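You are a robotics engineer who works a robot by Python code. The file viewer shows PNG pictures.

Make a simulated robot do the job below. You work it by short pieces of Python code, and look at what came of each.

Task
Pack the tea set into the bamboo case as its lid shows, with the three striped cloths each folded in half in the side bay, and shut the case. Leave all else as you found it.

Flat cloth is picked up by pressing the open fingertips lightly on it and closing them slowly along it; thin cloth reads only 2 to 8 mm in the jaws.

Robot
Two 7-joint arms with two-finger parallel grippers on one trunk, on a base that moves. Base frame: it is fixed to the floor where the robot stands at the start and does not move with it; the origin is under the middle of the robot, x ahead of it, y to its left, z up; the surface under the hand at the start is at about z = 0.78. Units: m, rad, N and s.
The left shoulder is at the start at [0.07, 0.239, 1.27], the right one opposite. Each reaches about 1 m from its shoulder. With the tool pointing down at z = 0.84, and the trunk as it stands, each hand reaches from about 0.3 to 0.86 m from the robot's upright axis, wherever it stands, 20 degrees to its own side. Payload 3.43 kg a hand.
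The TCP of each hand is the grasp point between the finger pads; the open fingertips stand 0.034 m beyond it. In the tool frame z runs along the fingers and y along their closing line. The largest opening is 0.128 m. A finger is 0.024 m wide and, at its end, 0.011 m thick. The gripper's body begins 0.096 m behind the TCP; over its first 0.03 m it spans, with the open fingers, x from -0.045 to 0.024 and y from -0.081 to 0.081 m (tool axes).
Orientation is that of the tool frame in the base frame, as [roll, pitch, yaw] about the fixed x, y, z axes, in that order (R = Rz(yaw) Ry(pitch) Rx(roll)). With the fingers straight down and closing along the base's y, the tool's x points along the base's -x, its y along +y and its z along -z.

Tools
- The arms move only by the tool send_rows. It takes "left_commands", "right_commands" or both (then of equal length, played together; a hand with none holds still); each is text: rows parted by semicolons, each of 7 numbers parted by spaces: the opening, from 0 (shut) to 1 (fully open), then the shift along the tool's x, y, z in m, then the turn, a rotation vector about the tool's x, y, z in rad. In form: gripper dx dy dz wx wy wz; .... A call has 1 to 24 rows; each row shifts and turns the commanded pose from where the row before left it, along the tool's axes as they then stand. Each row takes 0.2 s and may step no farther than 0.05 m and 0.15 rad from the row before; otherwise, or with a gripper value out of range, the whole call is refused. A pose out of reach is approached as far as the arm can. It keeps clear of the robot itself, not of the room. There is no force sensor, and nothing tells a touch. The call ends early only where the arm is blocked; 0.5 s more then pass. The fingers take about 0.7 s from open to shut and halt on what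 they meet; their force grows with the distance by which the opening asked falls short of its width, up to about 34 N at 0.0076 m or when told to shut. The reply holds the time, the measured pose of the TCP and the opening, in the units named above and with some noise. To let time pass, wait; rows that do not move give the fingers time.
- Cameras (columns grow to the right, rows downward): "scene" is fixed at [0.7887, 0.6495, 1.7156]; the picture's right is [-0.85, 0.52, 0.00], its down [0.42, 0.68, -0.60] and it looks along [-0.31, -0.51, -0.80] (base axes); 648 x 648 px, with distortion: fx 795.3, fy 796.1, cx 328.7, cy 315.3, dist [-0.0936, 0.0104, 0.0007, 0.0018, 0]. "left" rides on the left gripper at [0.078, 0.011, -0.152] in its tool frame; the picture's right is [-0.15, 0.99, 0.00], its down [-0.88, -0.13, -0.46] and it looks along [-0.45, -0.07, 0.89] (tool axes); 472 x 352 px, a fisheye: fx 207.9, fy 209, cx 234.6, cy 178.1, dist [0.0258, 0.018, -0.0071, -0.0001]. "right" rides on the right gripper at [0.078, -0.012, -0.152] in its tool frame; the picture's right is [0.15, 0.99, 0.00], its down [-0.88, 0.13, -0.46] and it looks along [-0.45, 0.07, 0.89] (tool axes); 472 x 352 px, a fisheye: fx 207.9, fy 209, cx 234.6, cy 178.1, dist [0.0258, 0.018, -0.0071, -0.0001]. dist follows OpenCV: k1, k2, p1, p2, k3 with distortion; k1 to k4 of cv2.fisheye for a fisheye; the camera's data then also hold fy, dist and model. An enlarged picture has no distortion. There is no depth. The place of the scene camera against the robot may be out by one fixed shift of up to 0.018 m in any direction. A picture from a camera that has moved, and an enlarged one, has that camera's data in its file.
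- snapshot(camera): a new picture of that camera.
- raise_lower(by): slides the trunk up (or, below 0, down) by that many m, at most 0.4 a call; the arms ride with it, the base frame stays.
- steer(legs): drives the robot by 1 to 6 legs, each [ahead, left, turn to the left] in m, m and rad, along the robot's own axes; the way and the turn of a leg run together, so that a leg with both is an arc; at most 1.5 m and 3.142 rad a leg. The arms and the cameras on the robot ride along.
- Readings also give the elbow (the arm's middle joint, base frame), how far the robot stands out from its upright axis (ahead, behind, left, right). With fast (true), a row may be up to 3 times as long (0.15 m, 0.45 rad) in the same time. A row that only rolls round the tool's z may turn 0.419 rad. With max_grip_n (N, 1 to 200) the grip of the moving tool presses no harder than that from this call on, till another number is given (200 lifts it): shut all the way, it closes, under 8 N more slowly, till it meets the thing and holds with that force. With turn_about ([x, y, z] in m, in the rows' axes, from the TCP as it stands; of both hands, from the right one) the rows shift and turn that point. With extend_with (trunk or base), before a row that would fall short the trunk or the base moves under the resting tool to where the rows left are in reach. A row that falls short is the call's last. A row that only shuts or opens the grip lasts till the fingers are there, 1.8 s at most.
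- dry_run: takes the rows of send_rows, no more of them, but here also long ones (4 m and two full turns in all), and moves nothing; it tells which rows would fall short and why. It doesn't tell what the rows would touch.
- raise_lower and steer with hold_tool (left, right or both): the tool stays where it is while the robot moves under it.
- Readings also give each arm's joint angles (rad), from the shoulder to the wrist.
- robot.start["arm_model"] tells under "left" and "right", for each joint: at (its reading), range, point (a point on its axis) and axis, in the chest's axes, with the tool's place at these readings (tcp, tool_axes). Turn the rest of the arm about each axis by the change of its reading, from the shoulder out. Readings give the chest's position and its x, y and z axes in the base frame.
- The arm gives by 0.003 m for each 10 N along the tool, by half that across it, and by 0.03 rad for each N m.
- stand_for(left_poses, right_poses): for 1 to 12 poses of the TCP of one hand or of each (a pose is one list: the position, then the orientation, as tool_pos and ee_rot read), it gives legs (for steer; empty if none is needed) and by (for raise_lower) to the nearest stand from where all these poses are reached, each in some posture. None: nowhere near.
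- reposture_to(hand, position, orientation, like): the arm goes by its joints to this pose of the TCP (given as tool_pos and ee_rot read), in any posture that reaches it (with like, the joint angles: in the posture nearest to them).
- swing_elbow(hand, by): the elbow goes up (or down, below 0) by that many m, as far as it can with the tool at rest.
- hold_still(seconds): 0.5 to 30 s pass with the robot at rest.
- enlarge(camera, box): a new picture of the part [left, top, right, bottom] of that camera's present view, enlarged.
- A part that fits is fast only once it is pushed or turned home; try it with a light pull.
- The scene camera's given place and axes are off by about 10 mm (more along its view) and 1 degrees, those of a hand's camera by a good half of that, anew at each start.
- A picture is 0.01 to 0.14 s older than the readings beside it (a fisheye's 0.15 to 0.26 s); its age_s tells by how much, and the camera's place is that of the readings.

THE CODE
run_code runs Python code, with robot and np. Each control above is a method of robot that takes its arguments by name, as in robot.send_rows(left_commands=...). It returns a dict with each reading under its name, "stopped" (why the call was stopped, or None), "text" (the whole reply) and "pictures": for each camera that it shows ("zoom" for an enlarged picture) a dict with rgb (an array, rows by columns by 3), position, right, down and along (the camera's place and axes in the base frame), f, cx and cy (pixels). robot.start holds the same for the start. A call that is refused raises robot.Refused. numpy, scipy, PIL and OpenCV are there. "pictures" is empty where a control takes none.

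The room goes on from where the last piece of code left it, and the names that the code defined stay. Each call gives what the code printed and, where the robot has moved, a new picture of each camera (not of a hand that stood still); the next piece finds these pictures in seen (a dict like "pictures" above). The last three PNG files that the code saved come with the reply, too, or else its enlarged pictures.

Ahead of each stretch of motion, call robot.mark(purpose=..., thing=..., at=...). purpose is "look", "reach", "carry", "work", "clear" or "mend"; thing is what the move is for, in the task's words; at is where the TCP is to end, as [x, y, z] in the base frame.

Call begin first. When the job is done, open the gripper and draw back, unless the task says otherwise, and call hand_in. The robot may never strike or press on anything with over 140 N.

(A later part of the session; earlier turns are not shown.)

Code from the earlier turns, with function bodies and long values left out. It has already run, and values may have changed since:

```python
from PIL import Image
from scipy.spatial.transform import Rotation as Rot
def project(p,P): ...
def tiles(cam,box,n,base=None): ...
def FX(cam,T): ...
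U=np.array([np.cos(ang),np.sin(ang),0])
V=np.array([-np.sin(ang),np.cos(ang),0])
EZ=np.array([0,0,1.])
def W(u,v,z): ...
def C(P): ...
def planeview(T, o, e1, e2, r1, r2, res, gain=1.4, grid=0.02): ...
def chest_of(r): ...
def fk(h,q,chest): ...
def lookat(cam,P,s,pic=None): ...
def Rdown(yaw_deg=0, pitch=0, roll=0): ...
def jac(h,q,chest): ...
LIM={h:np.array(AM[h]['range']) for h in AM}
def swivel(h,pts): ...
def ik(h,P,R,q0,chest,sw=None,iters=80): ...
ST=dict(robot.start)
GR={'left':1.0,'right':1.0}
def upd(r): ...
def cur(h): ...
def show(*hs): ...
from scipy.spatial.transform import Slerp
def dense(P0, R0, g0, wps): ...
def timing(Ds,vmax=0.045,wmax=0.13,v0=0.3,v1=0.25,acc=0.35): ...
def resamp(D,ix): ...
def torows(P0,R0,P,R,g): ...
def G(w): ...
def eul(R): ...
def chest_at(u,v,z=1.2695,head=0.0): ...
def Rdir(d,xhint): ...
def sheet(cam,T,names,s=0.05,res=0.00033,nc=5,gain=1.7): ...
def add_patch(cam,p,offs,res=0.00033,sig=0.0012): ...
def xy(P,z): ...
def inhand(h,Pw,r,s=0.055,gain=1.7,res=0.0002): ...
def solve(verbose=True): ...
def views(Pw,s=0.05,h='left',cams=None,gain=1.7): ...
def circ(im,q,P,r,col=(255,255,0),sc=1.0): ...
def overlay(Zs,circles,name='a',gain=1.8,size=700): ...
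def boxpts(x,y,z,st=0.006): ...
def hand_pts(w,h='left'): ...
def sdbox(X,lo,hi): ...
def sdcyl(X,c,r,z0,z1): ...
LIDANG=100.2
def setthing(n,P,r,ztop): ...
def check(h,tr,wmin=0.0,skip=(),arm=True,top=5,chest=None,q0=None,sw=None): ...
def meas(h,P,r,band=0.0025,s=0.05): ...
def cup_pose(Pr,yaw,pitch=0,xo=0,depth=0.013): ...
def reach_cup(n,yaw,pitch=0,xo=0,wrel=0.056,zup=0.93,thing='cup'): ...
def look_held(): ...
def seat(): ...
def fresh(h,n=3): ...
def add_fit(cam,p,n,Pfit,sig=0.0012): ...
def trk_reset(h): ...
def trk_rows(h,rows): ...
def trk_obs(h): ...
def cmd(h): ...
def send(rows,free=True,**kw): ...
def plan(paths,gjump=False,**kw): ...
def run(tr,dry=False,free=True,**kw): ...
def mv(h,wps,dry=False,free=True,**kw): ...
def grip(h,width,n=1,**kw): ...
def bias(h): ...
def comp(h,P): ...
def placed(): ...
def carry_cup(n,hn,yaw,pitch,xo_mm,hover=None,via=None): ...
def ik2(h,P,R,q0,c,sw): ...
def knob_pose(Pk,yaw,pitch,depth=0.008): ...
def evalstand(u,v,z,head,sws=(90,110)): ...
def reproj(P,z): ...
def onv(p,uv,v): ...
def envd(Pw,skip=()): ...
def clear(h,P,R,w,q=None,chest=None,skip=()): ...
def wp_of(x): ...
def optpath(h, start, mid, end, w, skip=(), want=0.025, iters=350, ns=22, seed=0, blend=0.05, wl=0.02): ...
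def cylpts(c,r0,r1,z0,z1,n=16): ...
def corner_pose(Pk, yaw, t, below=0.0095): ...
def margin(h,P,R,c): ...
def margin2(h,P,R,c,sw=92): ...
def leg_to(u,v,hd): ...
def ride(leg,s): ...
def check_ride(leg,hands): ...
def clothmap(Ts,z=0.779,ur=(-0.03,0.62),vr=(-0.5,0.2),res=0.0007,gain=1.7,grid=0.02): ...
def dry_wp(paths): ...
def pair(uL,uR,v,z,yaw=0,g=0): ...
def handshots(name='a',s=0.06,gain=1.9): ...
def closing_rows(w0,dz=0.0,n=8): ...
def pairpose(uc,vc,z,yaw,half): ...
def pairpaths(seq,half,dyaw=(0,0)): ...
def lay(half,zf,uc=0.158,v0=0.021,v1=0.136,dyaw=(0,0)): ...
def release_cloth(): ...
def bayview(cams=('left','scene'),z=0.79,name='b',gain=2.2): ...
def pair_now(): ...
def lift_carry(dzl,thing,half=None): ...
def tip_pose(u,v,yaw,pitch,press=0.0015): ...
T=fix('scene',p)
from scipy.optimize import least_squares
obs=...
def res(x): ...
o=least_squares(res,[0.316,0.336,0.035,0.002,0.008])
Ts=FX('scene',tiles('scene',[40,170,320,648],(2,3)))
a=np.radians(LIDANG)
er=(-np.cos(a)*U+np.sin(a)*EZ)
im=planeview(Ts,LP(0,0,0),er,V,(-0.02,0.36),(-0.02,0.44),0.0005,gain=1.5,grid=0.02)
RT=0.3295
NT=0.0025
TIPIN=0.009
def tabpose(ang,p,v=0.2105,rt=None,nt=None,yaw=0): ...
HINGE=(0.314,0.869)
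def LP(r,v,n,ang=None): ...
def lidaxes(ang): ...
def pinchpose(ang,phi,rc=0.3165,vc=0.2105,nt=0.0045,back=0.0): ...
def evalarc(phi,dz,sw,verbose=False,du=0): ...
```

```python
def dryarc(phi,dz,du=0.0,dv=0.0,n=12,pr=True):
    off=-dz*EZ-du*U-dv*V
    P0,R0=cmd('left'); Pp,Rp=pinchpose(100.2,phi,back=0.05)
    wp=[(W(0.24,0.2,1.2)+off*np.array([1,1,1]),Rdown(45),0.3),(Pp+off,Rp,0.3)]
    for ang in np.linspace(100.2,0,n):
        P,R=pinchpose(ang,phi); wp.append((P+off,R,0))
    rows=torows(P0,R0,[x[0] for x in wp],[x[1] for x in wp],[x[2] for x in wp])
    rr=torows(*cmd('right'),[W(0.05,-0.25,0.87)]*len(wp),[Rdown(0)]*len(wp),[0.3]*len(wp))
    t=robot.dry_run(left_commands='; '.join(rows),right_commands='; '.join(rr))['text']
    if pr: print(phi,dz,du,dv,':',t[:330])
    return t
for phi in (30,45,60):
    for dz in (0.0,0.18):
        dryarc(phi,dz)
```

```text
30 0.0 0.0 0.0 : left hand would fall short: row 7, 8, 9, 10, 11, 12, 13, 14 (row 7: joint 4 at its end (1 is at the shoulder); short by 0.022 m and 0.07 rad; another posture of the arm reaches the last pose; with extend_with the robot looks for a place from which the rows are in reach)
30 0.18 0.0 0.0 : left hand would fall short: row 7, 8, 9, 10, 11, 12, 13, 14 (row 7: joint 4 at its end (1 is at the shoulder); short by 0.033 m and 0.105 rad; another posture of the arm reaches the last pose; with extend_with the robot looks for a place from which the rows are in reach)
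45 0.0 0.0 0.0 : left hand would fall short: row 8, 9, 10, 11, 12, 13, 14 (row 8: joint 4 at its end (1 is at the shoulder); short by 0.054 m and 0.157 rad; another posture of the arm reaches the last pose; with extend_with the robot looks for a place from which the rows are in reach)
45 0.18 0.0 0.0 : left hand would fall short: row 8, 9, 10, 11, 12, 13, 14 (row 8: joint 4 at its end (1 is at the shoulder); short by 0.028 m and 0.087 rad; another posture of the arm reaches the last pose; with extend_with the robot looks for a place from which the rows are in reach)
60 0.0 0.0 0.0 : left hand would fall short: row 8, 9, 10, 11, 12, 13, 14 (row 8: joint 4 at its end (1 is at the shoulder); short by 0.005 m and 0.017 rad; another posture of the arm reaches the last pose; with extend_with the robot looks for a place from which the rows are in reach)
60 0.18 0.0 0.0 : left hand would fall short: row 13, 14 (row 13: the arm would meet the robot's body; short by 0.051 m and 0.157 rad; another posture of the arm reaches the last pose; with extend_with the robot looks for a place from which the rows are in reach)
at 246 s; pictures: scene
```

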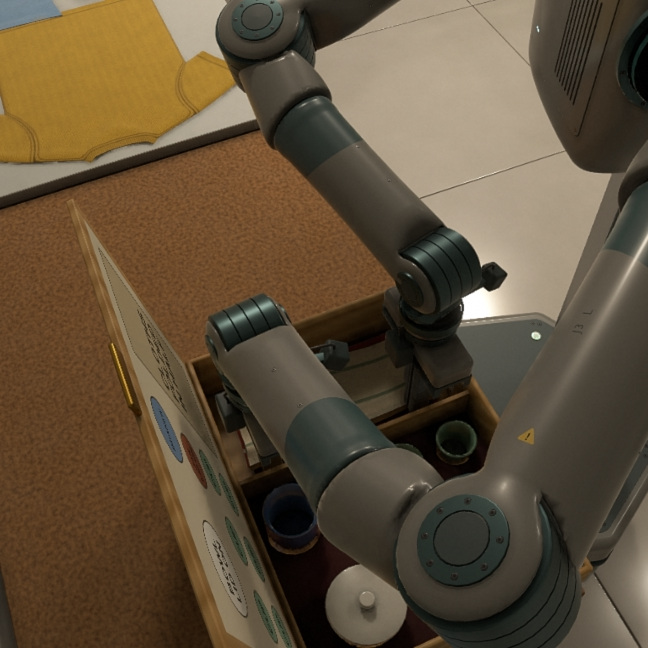

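```python
import re
for phi in (45,55,62):
    for dz,du,dv in [(0.18,0,0),(0.12,0,0),(0.07,0,0),(0,-0.08,0),(0,-0.14,0),(0,-0.08,-0.1),(0,0,-0.15),(0.15,-0.08,0),(0.15,-0.14,0),(0.15,-0.06,-0.08)]:
        t=dryarc(phi,dz,du,dv,pr=False); print(phi,dz,du,dv,':',t[:150].replace('left hand would fall short','').split('; another')[0])
```

```text
45 0.18 0 0 : : row 8, 9, 10, 11, 12, 13, 14 (row 8: joint 4 at its end (1 is at the shoulder); short by 0.028 m and 0.087 rad
45 0.12 0 0 : : row 8, 9, 10, 11, 12, 13, 14 (row 8: joint 4 at its end (1 is at the shoulder); short by 0.055 m and 0.157 rad
45 0.07 0 0 : : row 7, 8, 9, 10, 11, 12, 13, 14 (row 7: joint 4 at its end (1 is at the shoulder); short by 0.004 m and 0.017 rad
45 0 -0.08 0 : : row 9, 10, 11, 12, 13, 14 (row 9: joint 4 at its end (1 is at the shoulder); short by 0.052 m and 0.157 rad
45 0 -0.14 0 : : row 10, 11, 12, 13, 14 (row 10: joint 4 at its end (1 is at the shoulder); short by 0.053 m and 0.157 rad
45 0 -0.08 -0.1 : : row 12, 13, 14 (row 12: joint 2, 7 at its end (1 is at the shoulder); short by 0.01 m and 0.035 rad
45 0 0 -0.15 : : row 11, 12, 13, 14 (row 11: joint 2, 7 at its end (1 is at the shoulder); short by 0.032 m and 0.105 rad
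45 0.15 -0.08 0 : every row is in reach
45 0.15 -0.14 0 : every row is in reach
45 0.15 -0.06 -0.08 : : row 11, 12, 13, 14 (row 11: joint 2, 3 at its end (1 is at the shoulder); short by 0.023 m and 0.07 rad
55 0.18 0 0 : : row 13, 14 (row 13: the arm would meet the robot's body; short by 0.057 m and 0.175 rad
55 0.12 0 0 : : row 9, 11, 12, 13, 14 (row 9: joint 4 at its end (1 is at the shoulder); short by 0.037 m and 0.122 rad
55 0.07 0 0 : : row 8, 9, 10, 11, 12, 13, 14 (row 8: joint 4 at its end (1 is at the shoulder); short by 0.019 m and 0.052 rad
55 0 -0.08 0 : : row 10, 11, 12, 13, 14 (row 10: joint 4 at its end (1 is at the shoulder); short by 0.056 m and 0.175 rad
55 0 -0.14 0 : every row is in reach
55 0 -0.08 -0.1 : : row 13, 14 (row 13: joint 2, 7 at its end (1 is at the shoulder); short by 0.054 m and 0.175 rad
55 0 0 -0.15 : : row 11, 12, 13, 14 (row 11: joint 2, 7 at its end (1 is at the shoulder); short by 0.006 m and 0.017 rad
55 0.15 -0.08 0 : : row 13, 14 (row 13: the arm would meet the robot's body; short by 0.023 m and 0.07 rad
55 0.15 -0.14 0 : : row 13, 14 (row 13: the arm would meet the robot's body; short by 0.013 m and 0.035 rad
55 0.15 -0.06 -0.08 : : row 13, 14 (row 13: joint 6, 7 at its end (1 is at the shoulder); short by 0.016 m and 0.052 rad
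62 0.18 0 0 : : row 13, 14 (row 13: the arm would meet the robot's body; short by 0.05 m and 0.157 rad
62 0.12 0 0 : : row 13, 14 (row 13: the arm would meet the robot's body; short by 0.025 m and 0.07 rad
62 0.07 0 0 : : row 13, 14 (row 13: the arm would meet the robot's body; short by 0.005 m and 0.017 rad
62 0 -0.08 0 : every row is in reach
62 0 -0.14 0 : every row is in reach
62 0 -0.08 -0.1 : : row 13, 14 (row 13: joint 2, 7 at its end (1 is at the shoulder); short by 0.045 m and 0.14 rad
62 0 0 -0.15 : : row 12, 13, 14 (row 12: joint 2, 7 at its end (1 is at the shoulder); short by 0.043 m and 0.14 rad
62 0.15 -0.08 0 : : row 13, 14 (row 13: joint 7 at its end (1 is at the shoulder); short by 0.017 m and 0.052 rad
62 0.15 -0.14 0 : : row 13, 14 (row 13: joint 7 at its end (1 is at the shoulder); short by 0.011 m and 0.035 rad
62 0.15 -0.06 -0.08 : : row 13, 14 (row 13: joint 6, 7 at its end (1 is at the shoulder); short by 0.018 m and 0.052 rad
at 246 s; pictures: scene
```

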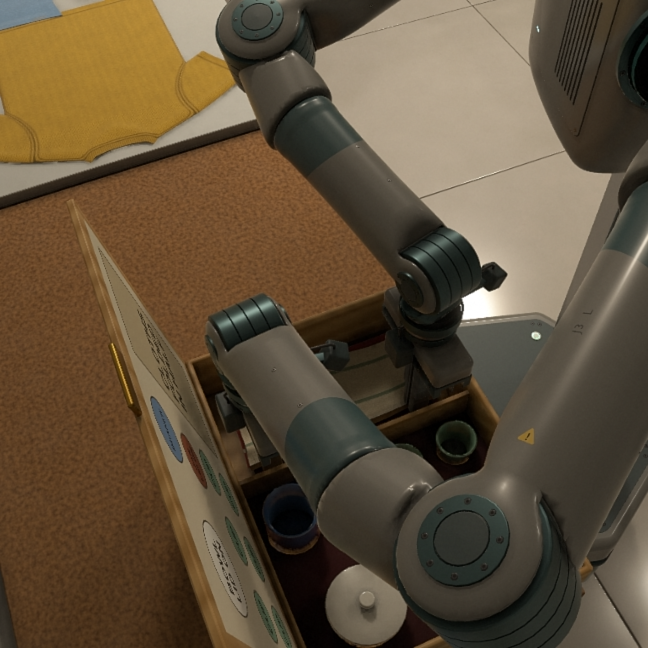

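```python
for phi in (55,58,61):
    for du in (-0.12,-0.15,-0.18):
        t=dryarc(phi,0,du,0,n=21,pr=False); print(phi,du,':',t[:150].replace('left hand would fall short','').split('; another')[0])
Pl=cmd('left')[0]; Pr=cmd('right')[0]; R0=Rdown(0)
g0=dict(GR); GR['left']=GR['right']=G(0.013)
tr=plan({'left':[(xy(Pl,0.93),R0,G(0.013),0.03),(W(0.262,0.135,1.04),R0,G(0.04),0)],
         'right':[(xy(Pr,0.95),R0,G(0.013),0.04),(W(0.09,-0.16,0.99),R0,G(0.06),0)]},vmax=0.04,v0=0.15,acc=0.2)
GR.update(g0)
for h in tr: check(h,tr,sw=86); print(np.round([C(p) for p in tr[h][0]],3).tolist())
t=run(tr,dry=True)
```

```text
55 -0.12 : : row 20, 21, 22, 23 (row 20: joint 2, 3 at its end (1 is at the shoulder); short by 0.022 m and 0.052 rad
55 -0.15 : : row 20, 21, 22, 23 (row 20: joint 2, 3 at its end (1 is at the shoulder); short by 0.024 m and 0.07 rad
55 -0.18 : : row 2, 3, 19, 20, 21, 22, 23 (row 2: joint 6 at its end (1 is at the shoulder); short by 0.038 m and 0.279 rad
58 -0.12 : every row is in reach
58 -0.15 : : row 20, 21, 22, 23 (row 20: joint 2, 3 at its end (1 is at the shoulder); short by 0.021 m and 0.052 rad
58 -0.18 : : row 2, 3, 20, 21, 22, 23 (row 2: the arm is stretched; short by 0.037 m and 0.279 rad
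61 -0.12 : : row 20, 21, 22, 23 (row 20: joint 2, 3 at its end (1 is at the shoulder); short by 0.017 m and 0.052 rad
61 -0.15 : : row 20, 21, 22, 23 (row 20: joint 2, 3 at its end (1 is at the shoulder); short by 0.021 m and 0.052 rad
61 -0.18 : : row 2, 3 (row 2: joint 6 at its end (1 is at the shoulder); short by 0.039 m and 0.314 rad
left 15 rows; ik err 0.000; finger-divider 5.6 mm @0; tip-divider 11.5 mm @0; tip-foam 17.1 mm @0; body-lid 20.7 mm @0; wrist-lid 28.4 mm @0
[[0.258, 0.136, 0.842], [0.258, 0.136, 0.854], [0.258, 0.136, 0.873], [0.258, 0.136, 0.898], [0.258, 0.136, 0.932], [0.259, 0.136, 0.949], [0.259, 0.136, 0.963], [0.26, 0.136, 0.978], [0.26, 0.135, 0.992], [0.261, 0.135, 1.005], [0.261, 0.135, 1.016], [0.261, 0.135, 1.025], [0.262, 0.135, 1.032], [0.262, 0.135, 1.037], [0.262, 0.135, 1.04]]
right 15 rows; ik err 0.000; finger-divider 5.9 mm @0; tip-divider 11.5 mm @0; tip-foam 17.4 mm @0; tip-table 32.0 mm @0; tip-in_hF 33.8 mm @0
[[0.058, 0.136, 0.843], [0.058, 0.136, 0.858], [0.058, 0.136, 0.881], [0.058, 0.136, 0.911], [0.059, 0.123, 0.945], [0.063, 0.085, 0.957], [0.068, 0.046, 0.962], [0.072, 0.007, 0.967], [0.076, -0.032, 0.973], [0.08, -0.067, 0.977], [0.083, -0.097, 0.981], [0.086, -0.121, 0.985], [0.088, -0.139, 0.987], [0.089, -0.152, 0.989], [0.09, -0.16, 0.99]]
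dry 15 rows: every row is in reach
at 246 s; pictures: scene
```

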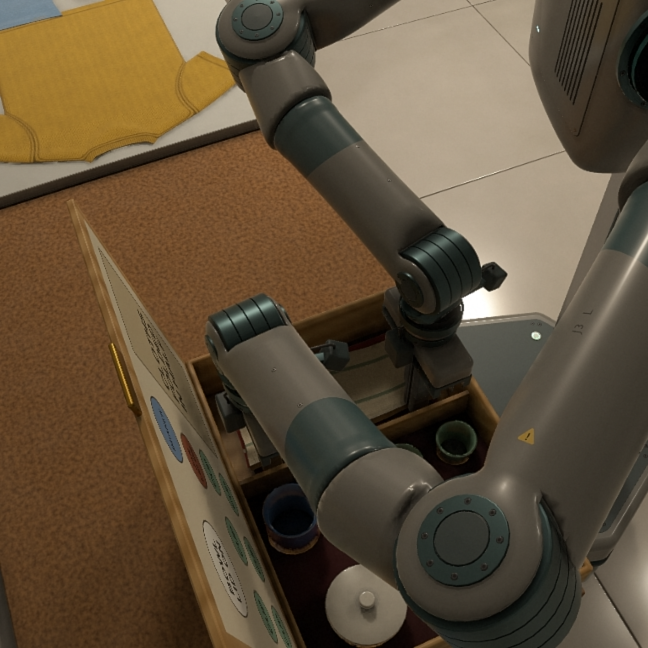

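```python
robot.mark(purpose='clear',thing='beige striped cloth',at=W(0.262,0.135,1.04).tolist())
release_cloth(); run(tr); show()
bayview(z=0.796)
```

```text
left uvz [0.2618 0.135  1.0407] yaw -0.1 p 0.0 r 0.2 open 0.0403 q [1.656, 0.991, -1.672, 2.155, -1.552, 1.517, -1.686] elbow [0.19 0.47 1.3 ] sw 87
right uvz [ 0.0905 -0.1603  0.9903] yaw 0.1 p 0.0 r -0.1 open 0.059 q [1.546, 0.41, -1.695, 2.244, -1.677, 1.478, -1.599] elbow [ 0.04 -0.49  1.26] sw 86
t 254.8 chest [0.098, 0.1843, 1.2756] base [0.0925, 0.1869, -0.428]
at 255 s; pictures: scene, right, left, b.png
```

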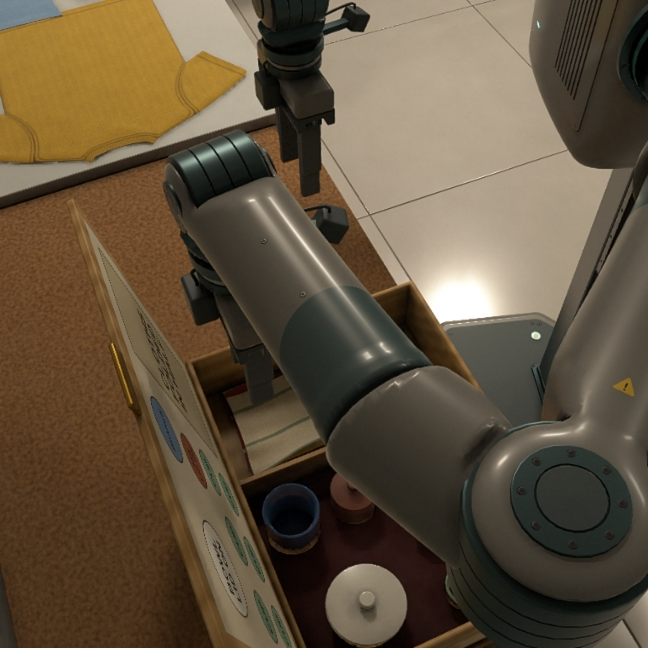

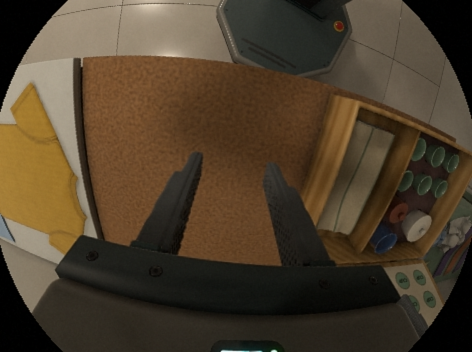

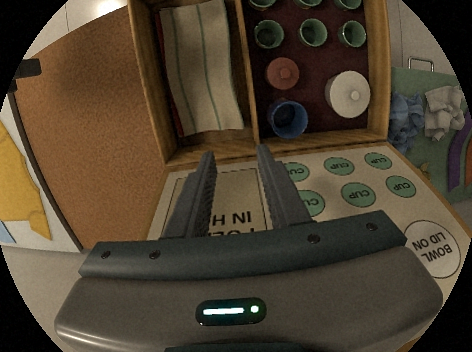

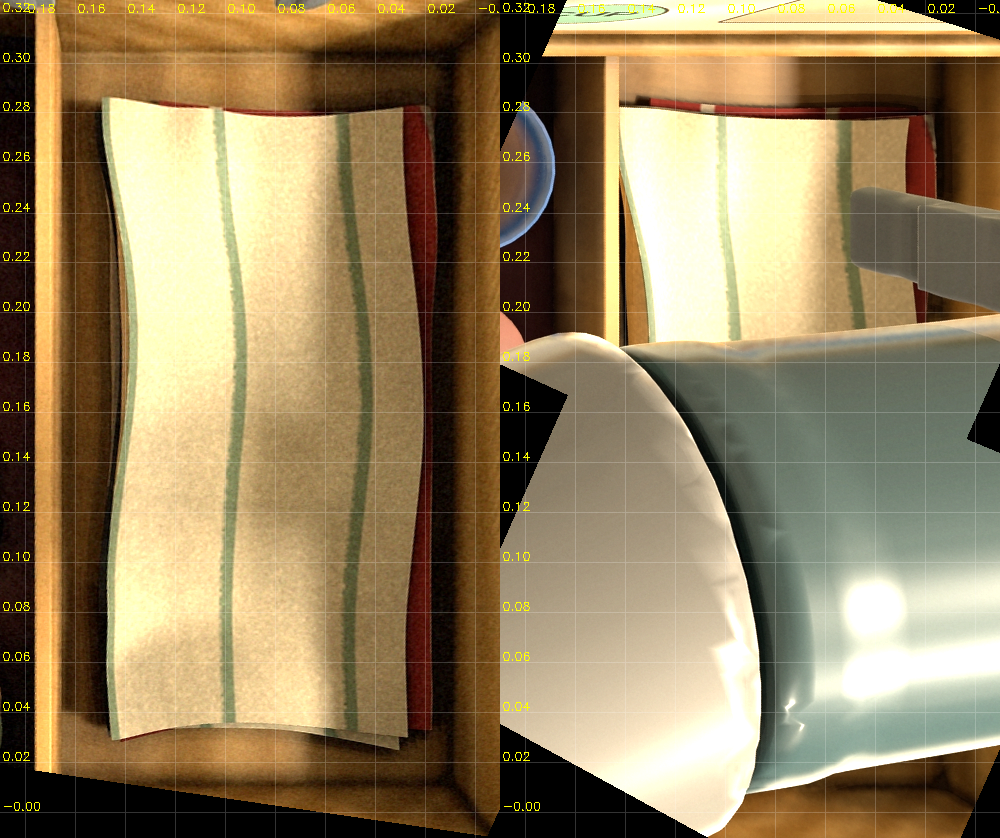

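```python
def standT(u,v,hd,dz):
    bx,by,bh=ST['robot x, y, heading']; B=W(u,v,0); nh=np.arctan2(U[1],U[0])+np.radians(hd)
    Rz=Rot.from_rotvec([0,0,bh-nh]).as_matrix()
    return lambda P,R:(Rz@(P-B)+np.array([bx,by,-dz]),Rz@R)
def dryarc2(phi,u,v,hd,dz,n=21):
    f=standT(u,v,hd,dz); P0,R0=cmd('left')
    Pp,Rp=pinchpose(100.2,phi,back=0.035,rc=0.318,vc=0.205)
    Pq,Rq=f(Pp,Rp); Rm=Slerp([0,1],Rot.from_matrix([R0,Rq]))([0.5]).as_matrix()[0]
    wp=[((P0+Pq)/2,Rm),(Pq,Rq)]+[f(*pinchpose(a,phi,rc=0.318,vc=0.205)) for a in np.linspace(100.2,0,n)]
    rows=torows(P0,R0,[x[0] for x in wp],[x[1] for x in wp],[0.2]*len(wp))
    t=robot.dry_run(left_commands='; '.join(rows))['text']
    return t.replace('left hand would fall short','').split('; another')[0].replace('(1 is at the shoulder)','')[:130]
import time; t0=time.time()
for (u,v,hd,dz) in [(-0.30,0.01,-17,0.18),(-0.38,0.01,-17,0.18),(-0.44,0.03,-17,0.18),(-0.32,0.01,0,0.18),(-0.36,0.06,0,0.18),(-0.36,0.12,0,0.18),(-0.34,0.01,15,0.18),(-0.36,0.0,0,0),(-0.36,-0.06,0,0),(-0.32,-0.06,15,0),(-0.32,-0.12,15,0),(-0.30,-0.15,25,0)]:
    for phi in (40,50,60):
        print((u,v,hd,dz),phi,dryarc2(phi,u,v,hd,dz))
print(time.time()-t0)
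```

```text
(-0.3, 0.01, -17, 0.18) 40 : row 11, 12, 13, 14, 15, 16, 17, 18, 19, 20, 21, 22, 23 (row 11: joint 4 at its end ; short by 0.027 m and 0.07 rad
(-0.3, 0.01, -17, 0.18) 50 every row is in reach
(-0.3, 0.01, -17, 0.18) 60 : row 14, 15, 16, 17, 18, 19, 20, 21, 22, 23 (row 14: joint 3, 7 at its end ; short by 0.021 m and 0.052 rad
(-0.38, 0.01, -17, 0.18) 40 : row 14, 15, 16, 17, 18, 19, 20, 21, 22, 23 (row 14: joint 3, 4, 5 at its end ; short by 0.021 m and 0.052 rad
(-0.38, 0.01, -17, 0.18) 50 every row is in reach
(-0.38, 0.01, -17, 0.18) 60 : row 21, 22, 23 (row 21: joint 7 at its end ; short by 0.03 m and 0.087 rad
(-0.44, 0.03, -17, 0.18) 40 : row 14, 15, 16, 17, 18, 19, 20, 21, 22, 23 (row 14: joint 5 at its end ; short by 0.033 m and 0.087 rad
(-0.44, 0.03, -17, 0.18) 50 every row is in reach
(-0.44, 0.03, -17, 0.18) 60 : row 21, 22, 23 (row 21: joint 7 at its end ; short by 0.022 m and 0.07 rad
(-0.32, 0.01, 0, 0.18) 40 : row 14, 15 (row 14: joint 4 at its end ; short by 0.031 m and 0.087 rad
(-0.32, 0.01, 0, 0.18) 50 every row is in reach
(-0.32, 0.01, 0, 0.18) 60 : row 21, 22, 23 (row 21: joint 7 at its end ; short by 0.03 m and 0.087 rad
(-0.36, 0.06, 0, 0.18) 40 every row is in reach
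(-0.36, 0.06, 0, 0.18) 50 every row is in reach
(-0.36, 0.06, 0, 0.18) 60 : row 21, 22, 23 (row 21: joint 7 at its end ; short by 0.025 m and 0.07 rad
(-0.36, 0.12, 0, 0.18) 40 : row 14 (row 14: joint 4, 5 at its end ; short by 0.011 m and 0.035 rad
(-0.36, 0.12, 0, 0.18) 50 every row is in reach
(-0.36, 0.12, 0, 0.18) 60 every row is in reach
(-0.34, 0.01, 15, 0.18) 40 every row is in reach
(-0.34, 0.01, 15, 0.18) 50 every row is in reach
(-0.34, 0.01, 15, 0.18) 60 : row 2, 21, 22, 23 (row 2: the arm is stretched; short by 0.007 m and 0.017 rad
(-0.36, 0.0, 0, 0) 40 : row 13, 14, 15, 16, 17, 18, 19, 20, 21, 22, 23 (row 13: joint 4 at its end ; short by 0.015 m and 0.035 rad
(-0.36, 0.0, 0, 0) 50 : row 14, 15, 16, 17, 18, 19, 20, 21, 22, 23 (row 14: joint 4 at its end ; short by 0.008 m and 0.017 rad
(-0.36, 0.0, 0, 0) 60 every row is in reach
(-0.36, -0.06, 0, 0) 40 : row 14, 15, 16, 17, 18, 19, 20, 21, 22, 23 (row 14: joint 4 at its end ; short by 0.015 m and 0.035 rad
(-0.36, -0.06, 0, 0) 50 : row 19, 20, 21, 22, 23 (row 19: joint 3, 7 at its end ; short by 0.032 m and 0.087 rad
(-0.36, -0.06, 0, 0) 60 every row is in reach
(-0.32, -0.06, 15, 0) 40 : row 2, 15, 16, 17, 18, 19, 20, 21, 22, 23 (row 2: the arm is stretched; short by 0.004 m and 0.017 rad
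(-0.32, -0.06, 15, 0) 50 : row 2 (row 2: the arm is stretched; short by 0.004 m and 0.017 rad
(-0.32, -0.06, 15, 0) 60 every row is in reach
(-0.32, -0.12, 15, 0) 40 : row 2, 3, 18, 19, 20, 21, 22, 23 (row 2: joint 6 at its end ; short by 0.028 m and 0.087 rad
(-0.32, -0.12, 15, 0) 50 : row 2, 3, 18 (row 2: joint 6 at its end ; short by 0.033 m and 0.122 rad
(-0.32, -0.12, 15, 0) 60 : row 2, 3 (row 2: joint 6 at its end ; short by 0.041 m and 0.175 rad
(-0.3, -0.15, 25, 0) 40 : row 2, 3 (row 2: joint 6 at its end ; short by 0.067 m and 0.192 rad
(-0.3, -0.15, 25, 0) 50 : row 2, 3 (row 2: joint 6 at its end ; short by 0.077 m and 0.227 rad
(-0.3, -0.15, 25, 0) 60 : row 2, 3, 4 (row 2: joint 6 at its end ; short by 0.086 m and 0.297 rad
25.085678815841675
at 255 s; pictures: scene
```

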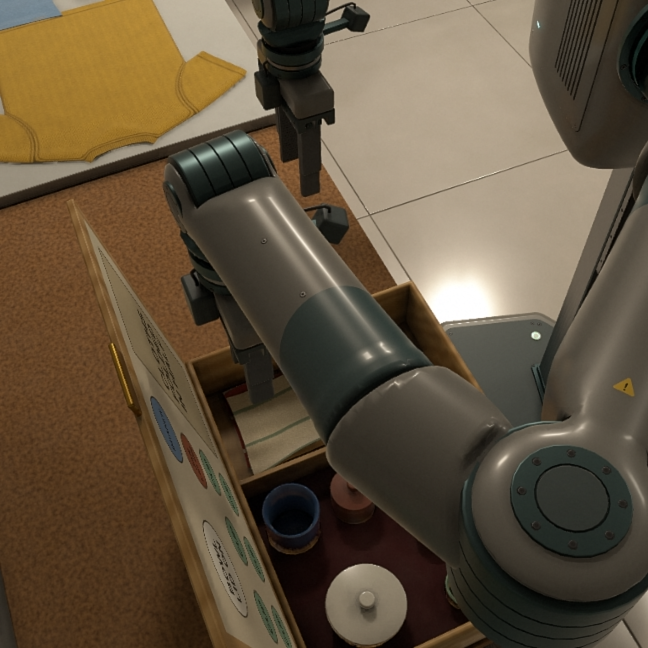

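```python
def simpath(h,poses,c,q0,wl=0.0):
    q=np.array(q0,float); Q=[]; E=[]; mid=LIM[h].mean(1); rg=np.ptp(LIM[h],axis=1)/2
    for P,R in poses:
        for it in range(12):
            p,Rc,pts,J=jac(h,q,c); e=np.r_[P-p,Rot.from_matrix(R@Rc.T).as_rotvec()]
            Ji=J.T@np.linalg.inv(J@J.T+1e-5*np.eye(6)); dq=Ji@e
            if it==0 and wl:
                x=(q-mid)/rg; dq+=(np.eye(7)-Ji@J)@(-wl*np.sign(x)*np.clip(np.abs(x)-0.75,0,1))
            elif np.linalg.norm(e)<1e-4: break
            dq*=min(1,0.3/max(1e-9,np.abs(dq).max())); q=np.clip(q+dq,LIM[h][:,0],LIM[h][:,1])
        Q.append(q.copy()); E.append(np.linalg.norm(e))
    return np.array(Q),np.array(E)
def simstand(phi,u,v,hd,dz,verbose=False,q0=None):
    f=standT(u,v,hd,dz); P0,R0=cmd('left'); c=chest_of(ST)
    Pq,Rq=f(*pinchpose(100.2,phi,back=0.035,rc=0.318,vc=0.205)); sl=Slerp([0,1],Rot.from_matrix([R0,Rq]))
    pre=[(P0+(Pq-P0)*s,sl([s]).as_matrix()[0]) for s in np.linspace(0,1,20)]
    arc=[f(*pinchpose(a,phi,rc=0.318,vc=0.205)) for a in np.linspace(100.2,0,31)]
    Q,E=simpath('left',pre+arc,c,ST['left_joint angles'],wl=0.3); Qa=Q[20:]
    m=np.minimum(Qa-LIM['left'][:,0],LIM['left'][:,1]-Qa).min(0)
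    print((u,v,hd,dz),phi,'err %.3f margin %.2f (j%d) min|j6| %.2f min|j2-90| %.2f maxstep %.2f'%(E.max(),m.min(),m.argmin()+1,np.abs(Qa[:,5]).min(),np.abs(Qa[:,1]-np.pi/2).min(),np.abs(np.diff(Qa,axis=0)).max()))
    if verbose:
        for q in Qa[::3]: print('   ',q.round(2),'sw %.0f'%swivel('left',fk('left',q,c)[2]))
simstand(50,-0.30,0.01,-17,0.18,True)
for st in [(-0.38,0.01,-17,0.18),(-0.44,0.03,-17,0.18),(-0.36,0.06,0,0.18),(-0.36,0.12,0,0.18),(-0.40,0.12,0,0.18),(-0.34,0.01,15,0.18),(-0.36,0.1,15,0.18),(-0.36,0,0,0)]:
    for phi in (40,50,60): simstand(phi,*st)
```

```text
(-0.3, 0.01, -17, 0.18) 50 err 0.000 margin 0.02 (j4) min|j6| 0.04 min|j2-90| 0.00 maxstep 0.22
    [ 1.41  1.25 -1.61  1.5  -0.71  1.14 -1.24] sw 83
    [ 1.4   1.42 -1.61  1.82 -0.82  0.92 -1.24] sw 82
    [ 1.36  1.58 -1.64  2.09 -0.95  0.7  -1.27] sw 80
    [ 1.3   1.71 -1.72  2.3  -1.11  0.45 -1.34] sw 73
    [ 1.19  1.8  -1.86  2.45 -1.33  0.16 -1.43] sw 62
    [ 0.94  1.78 -1.98  2.5  -1.45 -0.22 -1.69] sw 42
    [ 0.81  1.64 -2.2   2.44 -1.63 -0.62 -1.89] sw 17
    [ 0.62  1.42 -2.28  2.29 -1.73 -1.   -2.07] sw -10
    [ 0.42  1.22 -2.23  2.08 -1.81 -1.27 -2.18] sw -29
    [ 0.27  1.05 -2.14  1.81 -1.87 -1.44 -2.22] sw -39
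    [ 0.16  0.88 -2.05  1.48 -1.91 -1.58 -2.21] sw -43
(-0.38, 0.01, -17, 0.18) 40 err 0.815 margin 0.00 (j2) min|j6| 0.02 min|j2-90| 0.02 maxstep 0.39
(-0.38, 0.01, -17, 0.18) 50 err 0.403 margin 0.00 (j2) min|j6| 0.00 min|j2-90| 0.00 maxstep 0.36
(-0.38, 0.01, -17, 0.18) 60 err 0.420 margin 0.00 (j2) min|j6| 0.29 min|j2-90| 0.01 maxstep 0.52
(-0.44, 0.03, -17, 0.18) 40 err 2.283 margin 0.00 (j3) min|j6| 0.32 min|j2-90| 0.00 maxstep 0.36
(-0.44, 0.03, -17, 0.18) 50 err 0.000 margin 0.24 (j4) min|j6| 0.02 min|j2-90| 0.00 maxstep 0.22
(-0.44, 0.03, -17, 0.18) 60 err 1.244 margin 0.00 (j7) min|j6| 0.30 min|j2-90| 0.01 maxstep 1.40
(-0.36, 0.06, 0, 0.18) 40 err 0.056 margin 0.00 (j5) min|j6| 0.04 min|j2-90| 0.38 maxstep 0.37
(-0.36, 0.06, 0, 0.18) 50 err 0.002 margin 0.00 (j5) min|j6| 0.03 min|j2-90| 0.33 maxstep 0.27
(-0.36, 0.06, 0, 0.18) 60 err 0.557 margin 0.00 (j7) min|j6| 0.12 min|j2-90| 0.33 maxstep 0.26
(-0.36, 0.12, 0, 0.18) 40 err 0.071 margin 0.00 (j4) min|j6| 0.04 min|j2-90| 0.57 maxstep 0.34
(-0.36, 0.12, 0, 0.18) 50 err 0.009 margin 0.00 (j5) min|j6| 0.00 min|j2-90| 0.49 maxstep 0.24
(-0.36, 0.12, 0, 0.18) 60 err 0.000 margin 0.05 (j5) min|j6| 0.00 min|j2-90| 0.46 maxstep 0.32
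(-0.4, 0.12, 0, 0.18) 40 err 0.054 margin 0.00 (j5) min|j6| 0.05 min|j2-90| 0.59 maxstep 0.31
(-0.4, 0.12, 0, 0.18) 50 err 0.004 margin 0.00 (j5) min|j6| 0.02 min|j2-90| 0.52 maxstep 0.25
(-0.4, 0.12, 0, 0.18) 60 err 0.000 margin 0.19 (j5) min|j6| 0.02 min|j2-90| 0.50 maxstep 0.31
(-0.34, 0.01, 15, 0.18) 40 err 0.004 margin 0.00 (j5) min|j6| 0.01 min|j2-90| 0.51 maxstep 0.34
(-0.34, 0.01, 15, 0.18) 50 err 3.204 margin 0.00 (j1) min|j6| 0.02 min|j2-90| 1.09 maxstep 2.23
(-0.34, 0.01, 15, 0.18) 60 err 3.147 margin 0.00 (j1) min|j6| 0.70 min|j2-90| 1.56 maxstep 1.17
(-0.36, 0.1, 15, 0.18) 40 err 0.024 margin 0.00 (j5) min|j6| 0.05 min|j2-90| 0.77 maxstep 0.46
(-0.36, 0.1, 15, 0.18) 50 err 0.012 margin 0.00 (j5) min|j6| 0.00 min|j2-90| 0.70 maxstep 0.30
(-0.36, 0.1, 15, 0.18) 60 err 3.180 margin 0.00 (j1) min|j6| 0.68 min|j2-90| 1.76 maxstep 1.07
(-0.36, 0, 0, 0) 40 err 0.797 margin 0.00 (j3) min|j6| 0.04 min|j2-90| 0.01 maxstep 0.46
(-0.36, 0, 0, 0) 50 err 0.878 margin 0.00 (j3) min|j6| 0.01 min|j2-90| 0.01 maxstep 1.05
(-0.36, 0, 0, 0) 60 err 1.731 margin 0.00 (j7) min|j6| 0.18 min|j2-90| 0.00 maxstep 1.49
at 255 s; pictures: none, as the robot has not moved
```

```python
def simstand2(phi,u,v,hd,dz,sw,verbose=False,flip=False):
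    f=standT(u,v,hd,dz); P0,R0=cmd('left'); c=chest_of(ST)
    Pq,Rq=f(*pinchpose(100.2,phi,back=0.035,rc=0.318,vc=0.205)); sl=Slerp([0,1],Rot.from_matrix([R0,Rq]))
    q=np.array(ST['left_joint angles']); s0=swivel('left',fk('left',q,c)[2]); pre=[]
    for s in np.linspace(0,1,12): q,e0=ik('left',P0+(Pq-P0)*s,sl([s]).as_matrix()[0],q,c,sw=s0+(sw-s0)*s**2); pre.append(q)
    arc=[f(*pinchpose(a,phi,rc=0.318,vc=0.205)) for a in np.linspace(100.2,0,31)]
    Qa,E=simpath('left',arc,c,q,wl=0.3)
    m=np.minimum(Qa-LIM['left'][:,0],LIM['left'][:,1]-Qa).min(0)
    print((u,v,hd,dz),phi,sw,'e0 %.3f err %.3f margin %.2f (j%d) min|j6| %.2f min|j2-90| %.2f maxstep %.2f'%(e0,E.max(),m.min(),m.argmin()+1,np.abs(Qa[:,5]).min(),np.abs(Qa[:,1]-np.pi/2).min(),np.abs(np.diff(Qa,axis=0)).max()))
    if verbose:
        for q in Qa[::3]: print('   ',q.round(2),'sw %.0f'%swivel('left',fk('left',q,c)[2]))
    return pre[-1]
simstand2(50,-0.30,0.01,-17,0.18,150,True)
for st in [(-0.30,0.01,-17,0.18),(-0.42,0.03,-17,0.18),(-0.36,0.06,0,0.18),(-0.38,0.12,0,0.18),(-0.36,0.1,15,0.18)]:
    for phi in (40,50):
        for sw in (50,120,150): simstand2(phi,*st,sw)
```

```text
(-0.3, 0.01, -17, 0.18) 50 150 e0 0.000 err 0.655 margin 0.00 (j7) min|j6| 1.32 min|j2-90| 0.77 maxstep 0.16
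    [ 0.57  0.73  0.08  1.5  -1.53  1.9  -0.88] sw 148
    [ 0.33  0.79  0.2   1.82 -1.48  1.75 -0.87] sw 143
    [ 0.07  0.79  0.37  2.09 -1.5   1.63 -0.92] sw 140
    [-0.16  0.69  0.55  2.3  -1.55  1.56 -1.04] sw 139
    [-0.37  0.52  0.69  2.45 -1.61  1.5  -1.26] sw 139
    [-0.55  0.29  0.76  2.5  -1.63  1.42 -1.62] sw 136
    [-0.68  0.07  0.78  2.44 -1.59  1.35 -2.08] sw 130
    [-0.75 -0.1   0.78  2.29 -1.49  1.32 -2.55] sw 122
    [-0.74 -0.19  0.78  2.08 -1.38  1.36 -2.98] sw 115
    [-0.44 -0.37  1.15  1.81 -1.48  1.78 -3.  ] sw 134
    [-0.3  -0.33  1.3   1.48 -1.55  1.94 -3.  ] sw 140
(-0.3, 0.01, -17, 0.18) 40 50 e0 0.325 err 0.857 margin 0.00 (j2) min|j6| 0.01 min|j2-90| 0.04 maxstep 0.20
(-0.3, 0.01, -17, 0.18) 40 120 e0 0.000 err 0.857 margin 0.00 (j2) min|j6| 0.01 min|j2-90| 0.09 maxstep 0.50
(-0.3, 0.01, -17, 0.18) 40 150 e0 0.045 err 0.656 margin 0.00 (j2) min|j6| 0.99 min|j2-90| 0.71 maxstep 0.21
(-0.3, 0.01, -17, 0.18) 50 50 e0 0.345 err 0.086 margin 0.00 (j3) min|j6| 0.16 min|j2-90| 0.01 maxstep 0.45
(-0.3, 0.01, -17, 0.18) 50 120 e0 0.000 err 0.655 margin 0.00 (j7) min|j6| 0.79 min|j2-90| 0.21 maxstep 0.25
(-0.3, 0.01, -17, 0.18) 50 150 e0 0.000 err 0.655 margin 0.00 (j7) min|j6| 1.32 min|j2-90| 0.77 maxstep 0.16
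(-0.42, 0.03, -17, 0.18) 40 50 e0 0.000 err 2.029 margin 0.00 (j3) min|j6| 0.35 min|j2-90| 0.00 maxstep 0.39
(-0.42, 0.03, -17, 0.18) 40 120 e0 0.000 err 2.443 margin 0.00 (j4) min|j6| 0.33 min|j2-90| 0.00 maxstep 0.42
(-0.42, 0.03, -17, 0.18) 40 150 e0 0.000 err 0.600 margin 0.00 (j7) min|j6| 0.34 min|j2-90| 0.69 maxstep 0.37
(-0.42, 0.03, -17, 0.18) 50 50 e0 0.000 err 0.860 margin 0.00 (j3) min|j6| 0.01 min|j2-90| 0.00 maxstep 0.63
(-0.42, 0.03, -17, 0.18) 50 120 e0 0.000 err 0.000 margin 0.20 (j4) min|j6| 0.02 min|j2-90| 0.00 maxstep 0.19
(-0.42, 0.03, -17, 0.18) 50 150 e0 0.000 err 0.565 margin 0.00 (j7) min|j6| 0.94 min|j2-90| 0.73 maxstep 0.21
(-0.36, 0.06, 0, 0.18) 40 50 e0 0.000 err 0.201 margin 0.00 (j3) min|j6| 0.06 min|j2-90| 0.52 maxstep 0.38
(-0.36, 0.06, 0, 0.18) 40 120 e0 0.000 err 0.007 margin 0.00 (j5) min|j6| 0.04 min|j2-90| 0.47 maxstep 0.21
(-0.36, 0.06, 0, 0.18) 40 150 e0 0.000 err 0.000 margin 0.02 (j4) min|j6| 0.06 min|j2-90| 0.81 maxstep 0.19
(-0.36, 0.06, 0, 0.18) 50 50 e0 0.000 err 0.000 margin 0.03 (j3) min|j6| 0.04 min|j2-90| 0.46 maxstep 0.18
(-0.36, 0.06, 0, 0.18) 50 120 e0 0.000 err 0.000 margin 0.04 (j5) min|j6| 0.03 min|j2-90| 0.41 maxstep 0.18
(-0.36, 0.06, 0, 0.18) 50 150 e0 0.000 err 0.594 margin 0.00 (j7) min|j6| 0.49 min|j2-90| 0.91 maxstep 0.29
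(-0.38, 0.12, 0, 0.18) 40 50 e0 0.000 err 0.112 margin 0.00 (j3) min|j6| 0.02 min|j2-90| 0.81 maxstep 0.26
(-0.38, 0.12, 0, 0.18) 40 120 e0 0.000 err 0.023 margin 0.00 (j5) min|j6| 0.06 min|j2-90| 0.65 maxstep 0.22
(-0.38, 0.12, 0, 0.18) 40 150 e0 0.000 err 0.000 margin 0.04 (j4) min|j6| 0.06 min|j2-90| 0.95 maxstep 0.22
(-0.38, 0.12, 0, 0.18) 50 50 e0 0.000 err 0.000 margin 0.06 (j3) min|j6| 0.02 min|j2-90| 0.69 maxstep 0.20
(-0.38, 0.12, 0, 0.18) 50 120 e0 0.000 err 0.000 margin 0.00 (j5) min|j6| 0.01 min|j2-90| 0.59 maxstep 0.20
(-0.38, 0.12, 0, 0.18) 50 150 e0 0.000 err 0.000 margin 0.15 (j4) min|j6| 0.03 min|j2-90| 0.71 maxstep 0.24
(-0.36, 0.1, 15, 0.18) 40 50 e0 1.505 err 3.379 margin 0.00 (j1) min|j6| 0.24 min|j2-90| 0.13 maxstep 1.71
(-0.36, 0.1, 15, 0.18) 40 120 e0 0.564 err 3.374 margin 0.00 (j1) min|j6| 0.25 min|j2-90| 0.13 maxstep 1.72
(-0.36, 0.1, 15, 0.18) 40 150 e0 0.006 err 2.673 margin 0.00 (j1) min|j6| 1.40 min|j2-90| 1.84 maxstep 1.12
(-0.36, 0.1, 15, 0.18) 50 50 e0 1.580 err 2.424 margin 0.00 (j2) min|j6| 1.12 min|j2-90| 1.68 maxstep 0.90
(-0.36, 0.1, 15, 0.18) 50 120 e0 0.600 err 3.327 margin 0.00 (j1) min|j6| 0.71 min|j2-90| 1.72 maxstep 1.21
(-0.36, 0.1, 15, 0.18) 50 150 e0 0.685 err 0.005 margin 0.00 (j3) min|j6| 0.09 min|j2-90| 0.94 maxstep 0.51
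at 255 s; pictures: none, as the robot has not moved
```

```python
def simq(phi,u,v,hd,dz):
    f=standT(u,v,hd,dz); P0,R0=cmd('left'); c=chest_of(ST)
    Pq,Rq=f(*pinchpose(100.2,phi,back=0.035,rc=0.318,vc=0.205)); sl=Slerp([0,1],Rot.from_matrix([R0,Rq]))
    pre=[(P0+(Pq-P0)*s,sl([s]).as_matrix()[0]) for s in np.linspace(0,1,12)]
    arc=[f(*pinchpose(a,phi,rc=0.318,vc=0.205)) for a in np.linspace(100.2,0,26)]
    Q,E=simpath('left',pre+arc,c,ST['left_joint angles'],wl=0.3); Qa=Q[12:]
    m=np.minimum(Qa-LIM['left'][:,0],LIM['left'][:,1]-Qa).min(0)
    return '%.2f(j%d)%.2f'%(m.min(),m.argmin()+1,np.abs(np.diff(Qa,axis=0)).max()) if E.max()<0.002 else '   --       '
t0=time.time()
for st in [(-0.30,0.01,-17),(-0.36,0.03,-17),(-0.42,0.045,-17),(-0.48,0.065,-17),(-0.42,0.12,-17),(-0.48,0.14,-17),(-0.42,0.2,-17),(-0.40,0.06,-8),(-0.42,0.12,-8),(-0.40,0.12,0),(-0.40,0.18,0)]:
    print(st,[simq(phi,*st,0.18) for phi in (45,48,51,54,57,60)])
print(time.time()-t0)
```

```text
(-0.3, 0.01, -17) ['   --       ', '   --       ', '   --       ', '   --       ', '   --       ', '   --       ']
(-0.36, 0.03, -17) ['   --       ', '   --       ', '   --       ', '   --       ', '   --       ', '   --       ']
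(-0.42, 0.045, -17) ['   --       ', '   --       ', '   --       ', '   --       ', '   --       ', '   --       ']
(-0.48, 0.065, -17) ['   --       ', '   --       ', '   --       ', '   --       ', '   --       ', '   --       ']
(-0.42, 0.12, -17) ['   --       ', '   --       ', '   --       ', '   --       ', '0.00(j5)0.63', '0.24(j4)0.33']
(-0.48, 0.14, -17) ['   --       ', '   --       ', '   --       ', '0.00(j5)0.47', '0.00(j5)0.57', '   --       ']
(-0.42, 0.2, -17) ['   --       ', '   --       ', '   --       ', '   --       ', '   --       ', '0.00(j5)0.49']
(-0.4, 0.06, -8) ['   --       ', '   --       ', '0.00(j5)0.42', '0.00(j5)0.47', '   --       ', '   --       ']
(-0.42, 0.12, -8) ['   --       ', '   --       ', '   --       ', '0.00(j5)0.38', '0.00(j5)0.40', '0.30(j4)0.29']
(-0.4, 0.12, 0) ['   --       ', '   --       ', '   --       ', '0.00(j5)0.32', '0.00(j5)0.33', '0.14(j5)0.37']
(-0.4, 0.18, 0) ['   --       ', '   --       ', '   --       ', '   --       ', '0.00(j5)0.38', '0.00(j5)0.36']
5.5342559814453125
at 255 s; pictures: none, as the robot has not moved
```

```python
FL=np.diag([-1.,-1,1])
def pp(ang,phi,flip=False,**kw):
    kw.setdefault('rc',0.318); kw.setdefault('vc',0.205)
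    P,R=pinchpose(ang,phi,**kw); return P,(R@FL if flip else R)
def prepath(P0,R0,Pq,Rq,n,flip):
    # Rq is the final orientation; when flipped, the extra half roll is added on the way
    Rb=Rq@FL if flip else Rq; sl=Slerp([0,1],Rot.from_matrix([R0,Rb]))
    return [(P0+(Pq-P0)*s,sl([s]).as_matrix()[0]@(Rot.from_rotvec([0,0,-np.pi*s]).as_matrix() if flip else np.eye(3))) for s in np.linspace(0,1,n+1)[1:]]
def both(phi,u,v,hd,dz,flip,dry=True,verbose=False):
    f=standT(u,v,hd,dz); P0,R0=cmd('left'); c=chest_of(ST)
    Pq,Rq=f(*pp(100.2,phi,flip,back=0.035))
    pre=prepath(P0,R0,Pq,Rq,20,flip); arc=[f(*pp(a,phi,flip)) for a in np.linspace(100.2,0,26)]
    Q,E=simpath('left',pre+arc,c,ST['left_joint angles'],wl=0.3); Qa=Q[20:]
    m=np.minimum(Qa-LIM['left'][:,0],LIM['left'][:,1]-Qa).min(0)
    s='err %.3f margin %.2f(j%d) j6 %.2f j2 %.2f step %.2f'%(E.max(),m.min(),m.argmin()+1,np.abs(Qa[:,5]).min(),np.abs(Qa[:,1]-np.pi/2).min(),np.abs(np.diff(Qa,axis=0)).max())
    if dry:
        wp=prepath(P0,R0,Pq,Rq,4,flip)+[f(*pp(a,phi,flip)) for a in np.linspace(100.2,0,20)]
        rows=torows(P0,R0,[x[0] for x in wp],[x[1] for x in wp],[0.2]*len(wp))
        t=robot.dry_run(left_commands='; '.join(rows))['text']
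        s+=' | '+t.replace('left hand would fall short','').split('; another')[0].replace('(1 is at the shoulder)','')[:130]
    print((u,v,hd,dz),phi,s)
    if verbose:
        for q in Qa[::3]: print('   ',q.round(2),'sw %.0f'%swivel('left',fk('left',q,c)[2]))
both(58,-0.30,0.01,-17,0.18,True,verbose=True)
for st in [(-0.30,0.01,-17,0.18),(-0.30,0.01,-17,0.1),(-0.42,0.045,-17,0.18),(-0.42,0.045,-17,0.0),(-0.38,0.06,0,0.18),(-0.38,0.0,0,0.0),(-0.38,0.06,0,0.0)]:
    for phi in (55,62): both(phi,*st,True)
```

```text
(-0.3, 0.01, -17, 0.18) 58 err 0.583 margin 0.00(j2) j6 0.26 j2 0.01 step 0.24 | every row is in reach
    [ 1.55  1.25 -1.9   1.46 -0.42  1.07  1.67] sw 74
    [ 1.58  1.46 -1.9   1.82 -0.56  0.83  1.61] sw 77
    [ 1.54  1.64 -1.93  2.1  -0.68  0.61  1.48] sw 75
    [ 1.52  1.78 -2.08  2.3  -0.69  0.38  1.16] sw 69
    [ 1.72  1.94 -2.49  2.38 -0.61  0.26  0.67] sw 63
    [ 1.89  2.19 -2.57  2.36 -0.63  0.32  0.24] sw 72
    [ 2.11  2.57 -2.57  2.21 -1.01  0.73  0.21] sw 89
    [ 2.16  2.57 -2.57  2.03 -0.82  0.83 -0.31] sw 90
    [ 2.27  2.57 -2.57  1.81 -0.74  1.01 -0.68] sw 94
(-0.3, 0.01, -17, 0.18) 55 err 0.611 margin 0.00(j2) j6 0.20 j2 0.01 step 0.22 | every row is in reach
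(-0.3, 0.01, -17, 0.18) 62 err 0.548 margin 0.00(j2) j6 0.34 j2 0.01 step 0.37 | every row is in reach
(-0.3, 0.01, -17, 0.1) 55 err 0.534 margin 0.00(j2) j6 0.39 j2 0.01 step 0.25 | : row 14, 15, 16, 17, 18, 19 (row 14: joint 4 at its end ; short by 0.022 m and 0.07 rad
(-0.3, 0.01, -17, 0.1) 62 err 0.470 margin 0.00(j2) j6 0.47 j2 0.00 step 0.19 | : row 18, 19, 20, 21, 22, 23, 24 (row 18: joint 2, 3 at its end ; short by 0.012 m and 0.035 rad
(-0.42, 0.045, -17, 0.18) 55 err 0.000 margin 0.25(j4) j6 0.09 j2 0.00 step 1.08 | every row is in reach
(-0.42, 0.045, -17, 0.18) 62 err 0.000 margin 0.35(j4) j6 0.30 j2 0.02 step 0.43 | every row is in reach
(-0.42, 0.045, -17, 0.0) 55 err 0.102 margin 0.00(j3) j6 0.00 j2 0.00 step 0.41 | : row 16, 17, 18, 19, 20, 21 (row 16: joint 4 at its end ; short by 0.011 m and 0.035 rad
(-0.42, 0.045, -17, 0.0) 62 err 0.352 margin 0.00(j2) j6 0.30 j2 0.02 step 0.23 | every row is in reach
(-0.38, 0.06, 0, 0.18) 55 err 0.000 margin 0.25(j4) j6 0.03 j2 0.41 step 0.25 | every row is in reach
(-0.38, 0.06, 0, 0.18) 62 err 0.000 margin 0.35(j4) j6 0.17 j2 0.35 step 0.24 | every row is in reach
(-0.38, 0.0, 0, 0.0) 55 err 0.000 margin 0.02(j4) j6 0.05 j2 0.00 step 1.65 | : row 18 (row 18: joint 4 at its end ; short by 0.008 m and 0.017 rad
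(-0.38, 0.0, 0, 0.0) 62 err 0.000 margin 0.12(j4) j6 0.24 j2 0.02 step 0.48 | every row is in reach
(-0.38, 0.06, 0, 0.0) 55 err 0.076 margin 0.00(j4) j6 0.00 j2 0.17 step 0.65 | : row 16, 17, 18, 19, 20, 21, 22 (row 16: joint 4 at its end ; short by 0.01 m and 0.035 rad
(-0.38, 0.06, 0, 0.0) 62 err 0.000 margin 0.03(j4) j6 0.03 j2 0.16 step 0.51 | every row is in reach
at 255 s; pictures: scene
```

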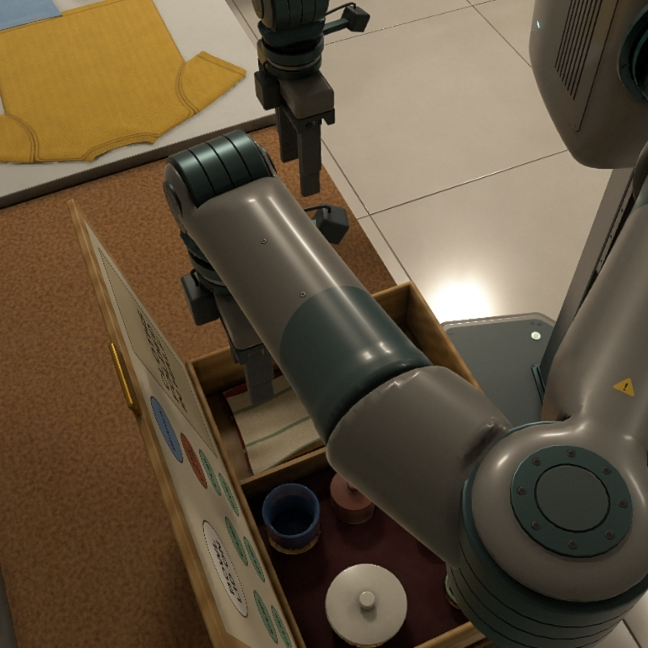

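```python
rg_=np.random.default_rng(1)
def robust(phi,u,v,hd,dz,flip,N=10):
    ok=0; why=[]
    for i in range(N):
        d=rg_.uniform(-1,1,5); f=standT(u+0.008*d[0],v+0.008*d[1],hd+1.0*d[2],dz+0.006*d[3]); ph=phi+1.5*d[4]
        P0,R0=cmd('left'); Pq,Rq=f(*pp(100.2,ph,flip,back=0.035))
        k=4 if flip else 2
        wp=prepath(P0,R0,Pq,Rq,k,flip)+[f(*pp(a,ph,flip)) for a in np.linspace(100.2,0,24-k-int(rg_.integers(0,5)))]
        rows=torows(P0,R0,[x[0] for x in wp],[x[1] for x in wp],[0.2]*len(wp))
        t=robot.dry_run(left_commands='; '.join(rows))['text']
        if 'every' in t: ok+=1
        else: why.append(re.findall(r'\(row (\d+: [^;(]*)',t)[:1])
    print((u,v,hd,dz),phi,flip,ok,'/',N,why)
robust(52,-0.30,0.01,-17,0.178,False)
robust(58,-0.30,0.01,-17,0.178,True)
robust(50,-0.40,0.04,-17,0.178,False)
robust(50,-0.38,0.08,0,0.178,False)
robust(54,-0.38,0.12,0,0.178,False)
robust(58,-0.38,0.06,0,0.178,True)
print(ST['trunk travel left (down, up)'])
```

```text
(-0.3, 0.01, -17, 0.178) 52 False 6 / 10 [['14: joint 3, 4 at its end '], ['13: joint 3, 4 at its end '], ['15: joint 3 at its end '], ['13: joint 3, 4 at its end ']]
(-0.3, 0.01, -17, 0.178) 58 True 10 / 10 []
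(-0.4, 0.04, -17, 0.178) 50 False 5 / 10 [['14: joint 3, 5 at its end '], ['13: joint 3, 5 at its end '], ['13: joint 3, 5 at its end '], ['14: joint 3, 5 at its end '], ['12: joint 3, 5 at its end ']]
(-0.38, 0.08, 0, 0.178) 50 False 10 / 10 []
(-0.38, 0.12, 0, 0.178) 54 False 10 / 10 []
(-0.38, 0.06, 0, 0.178) 58 True 10 / 10 []
[-0.75, 0.19]
at 255 s; pictures: scene
```

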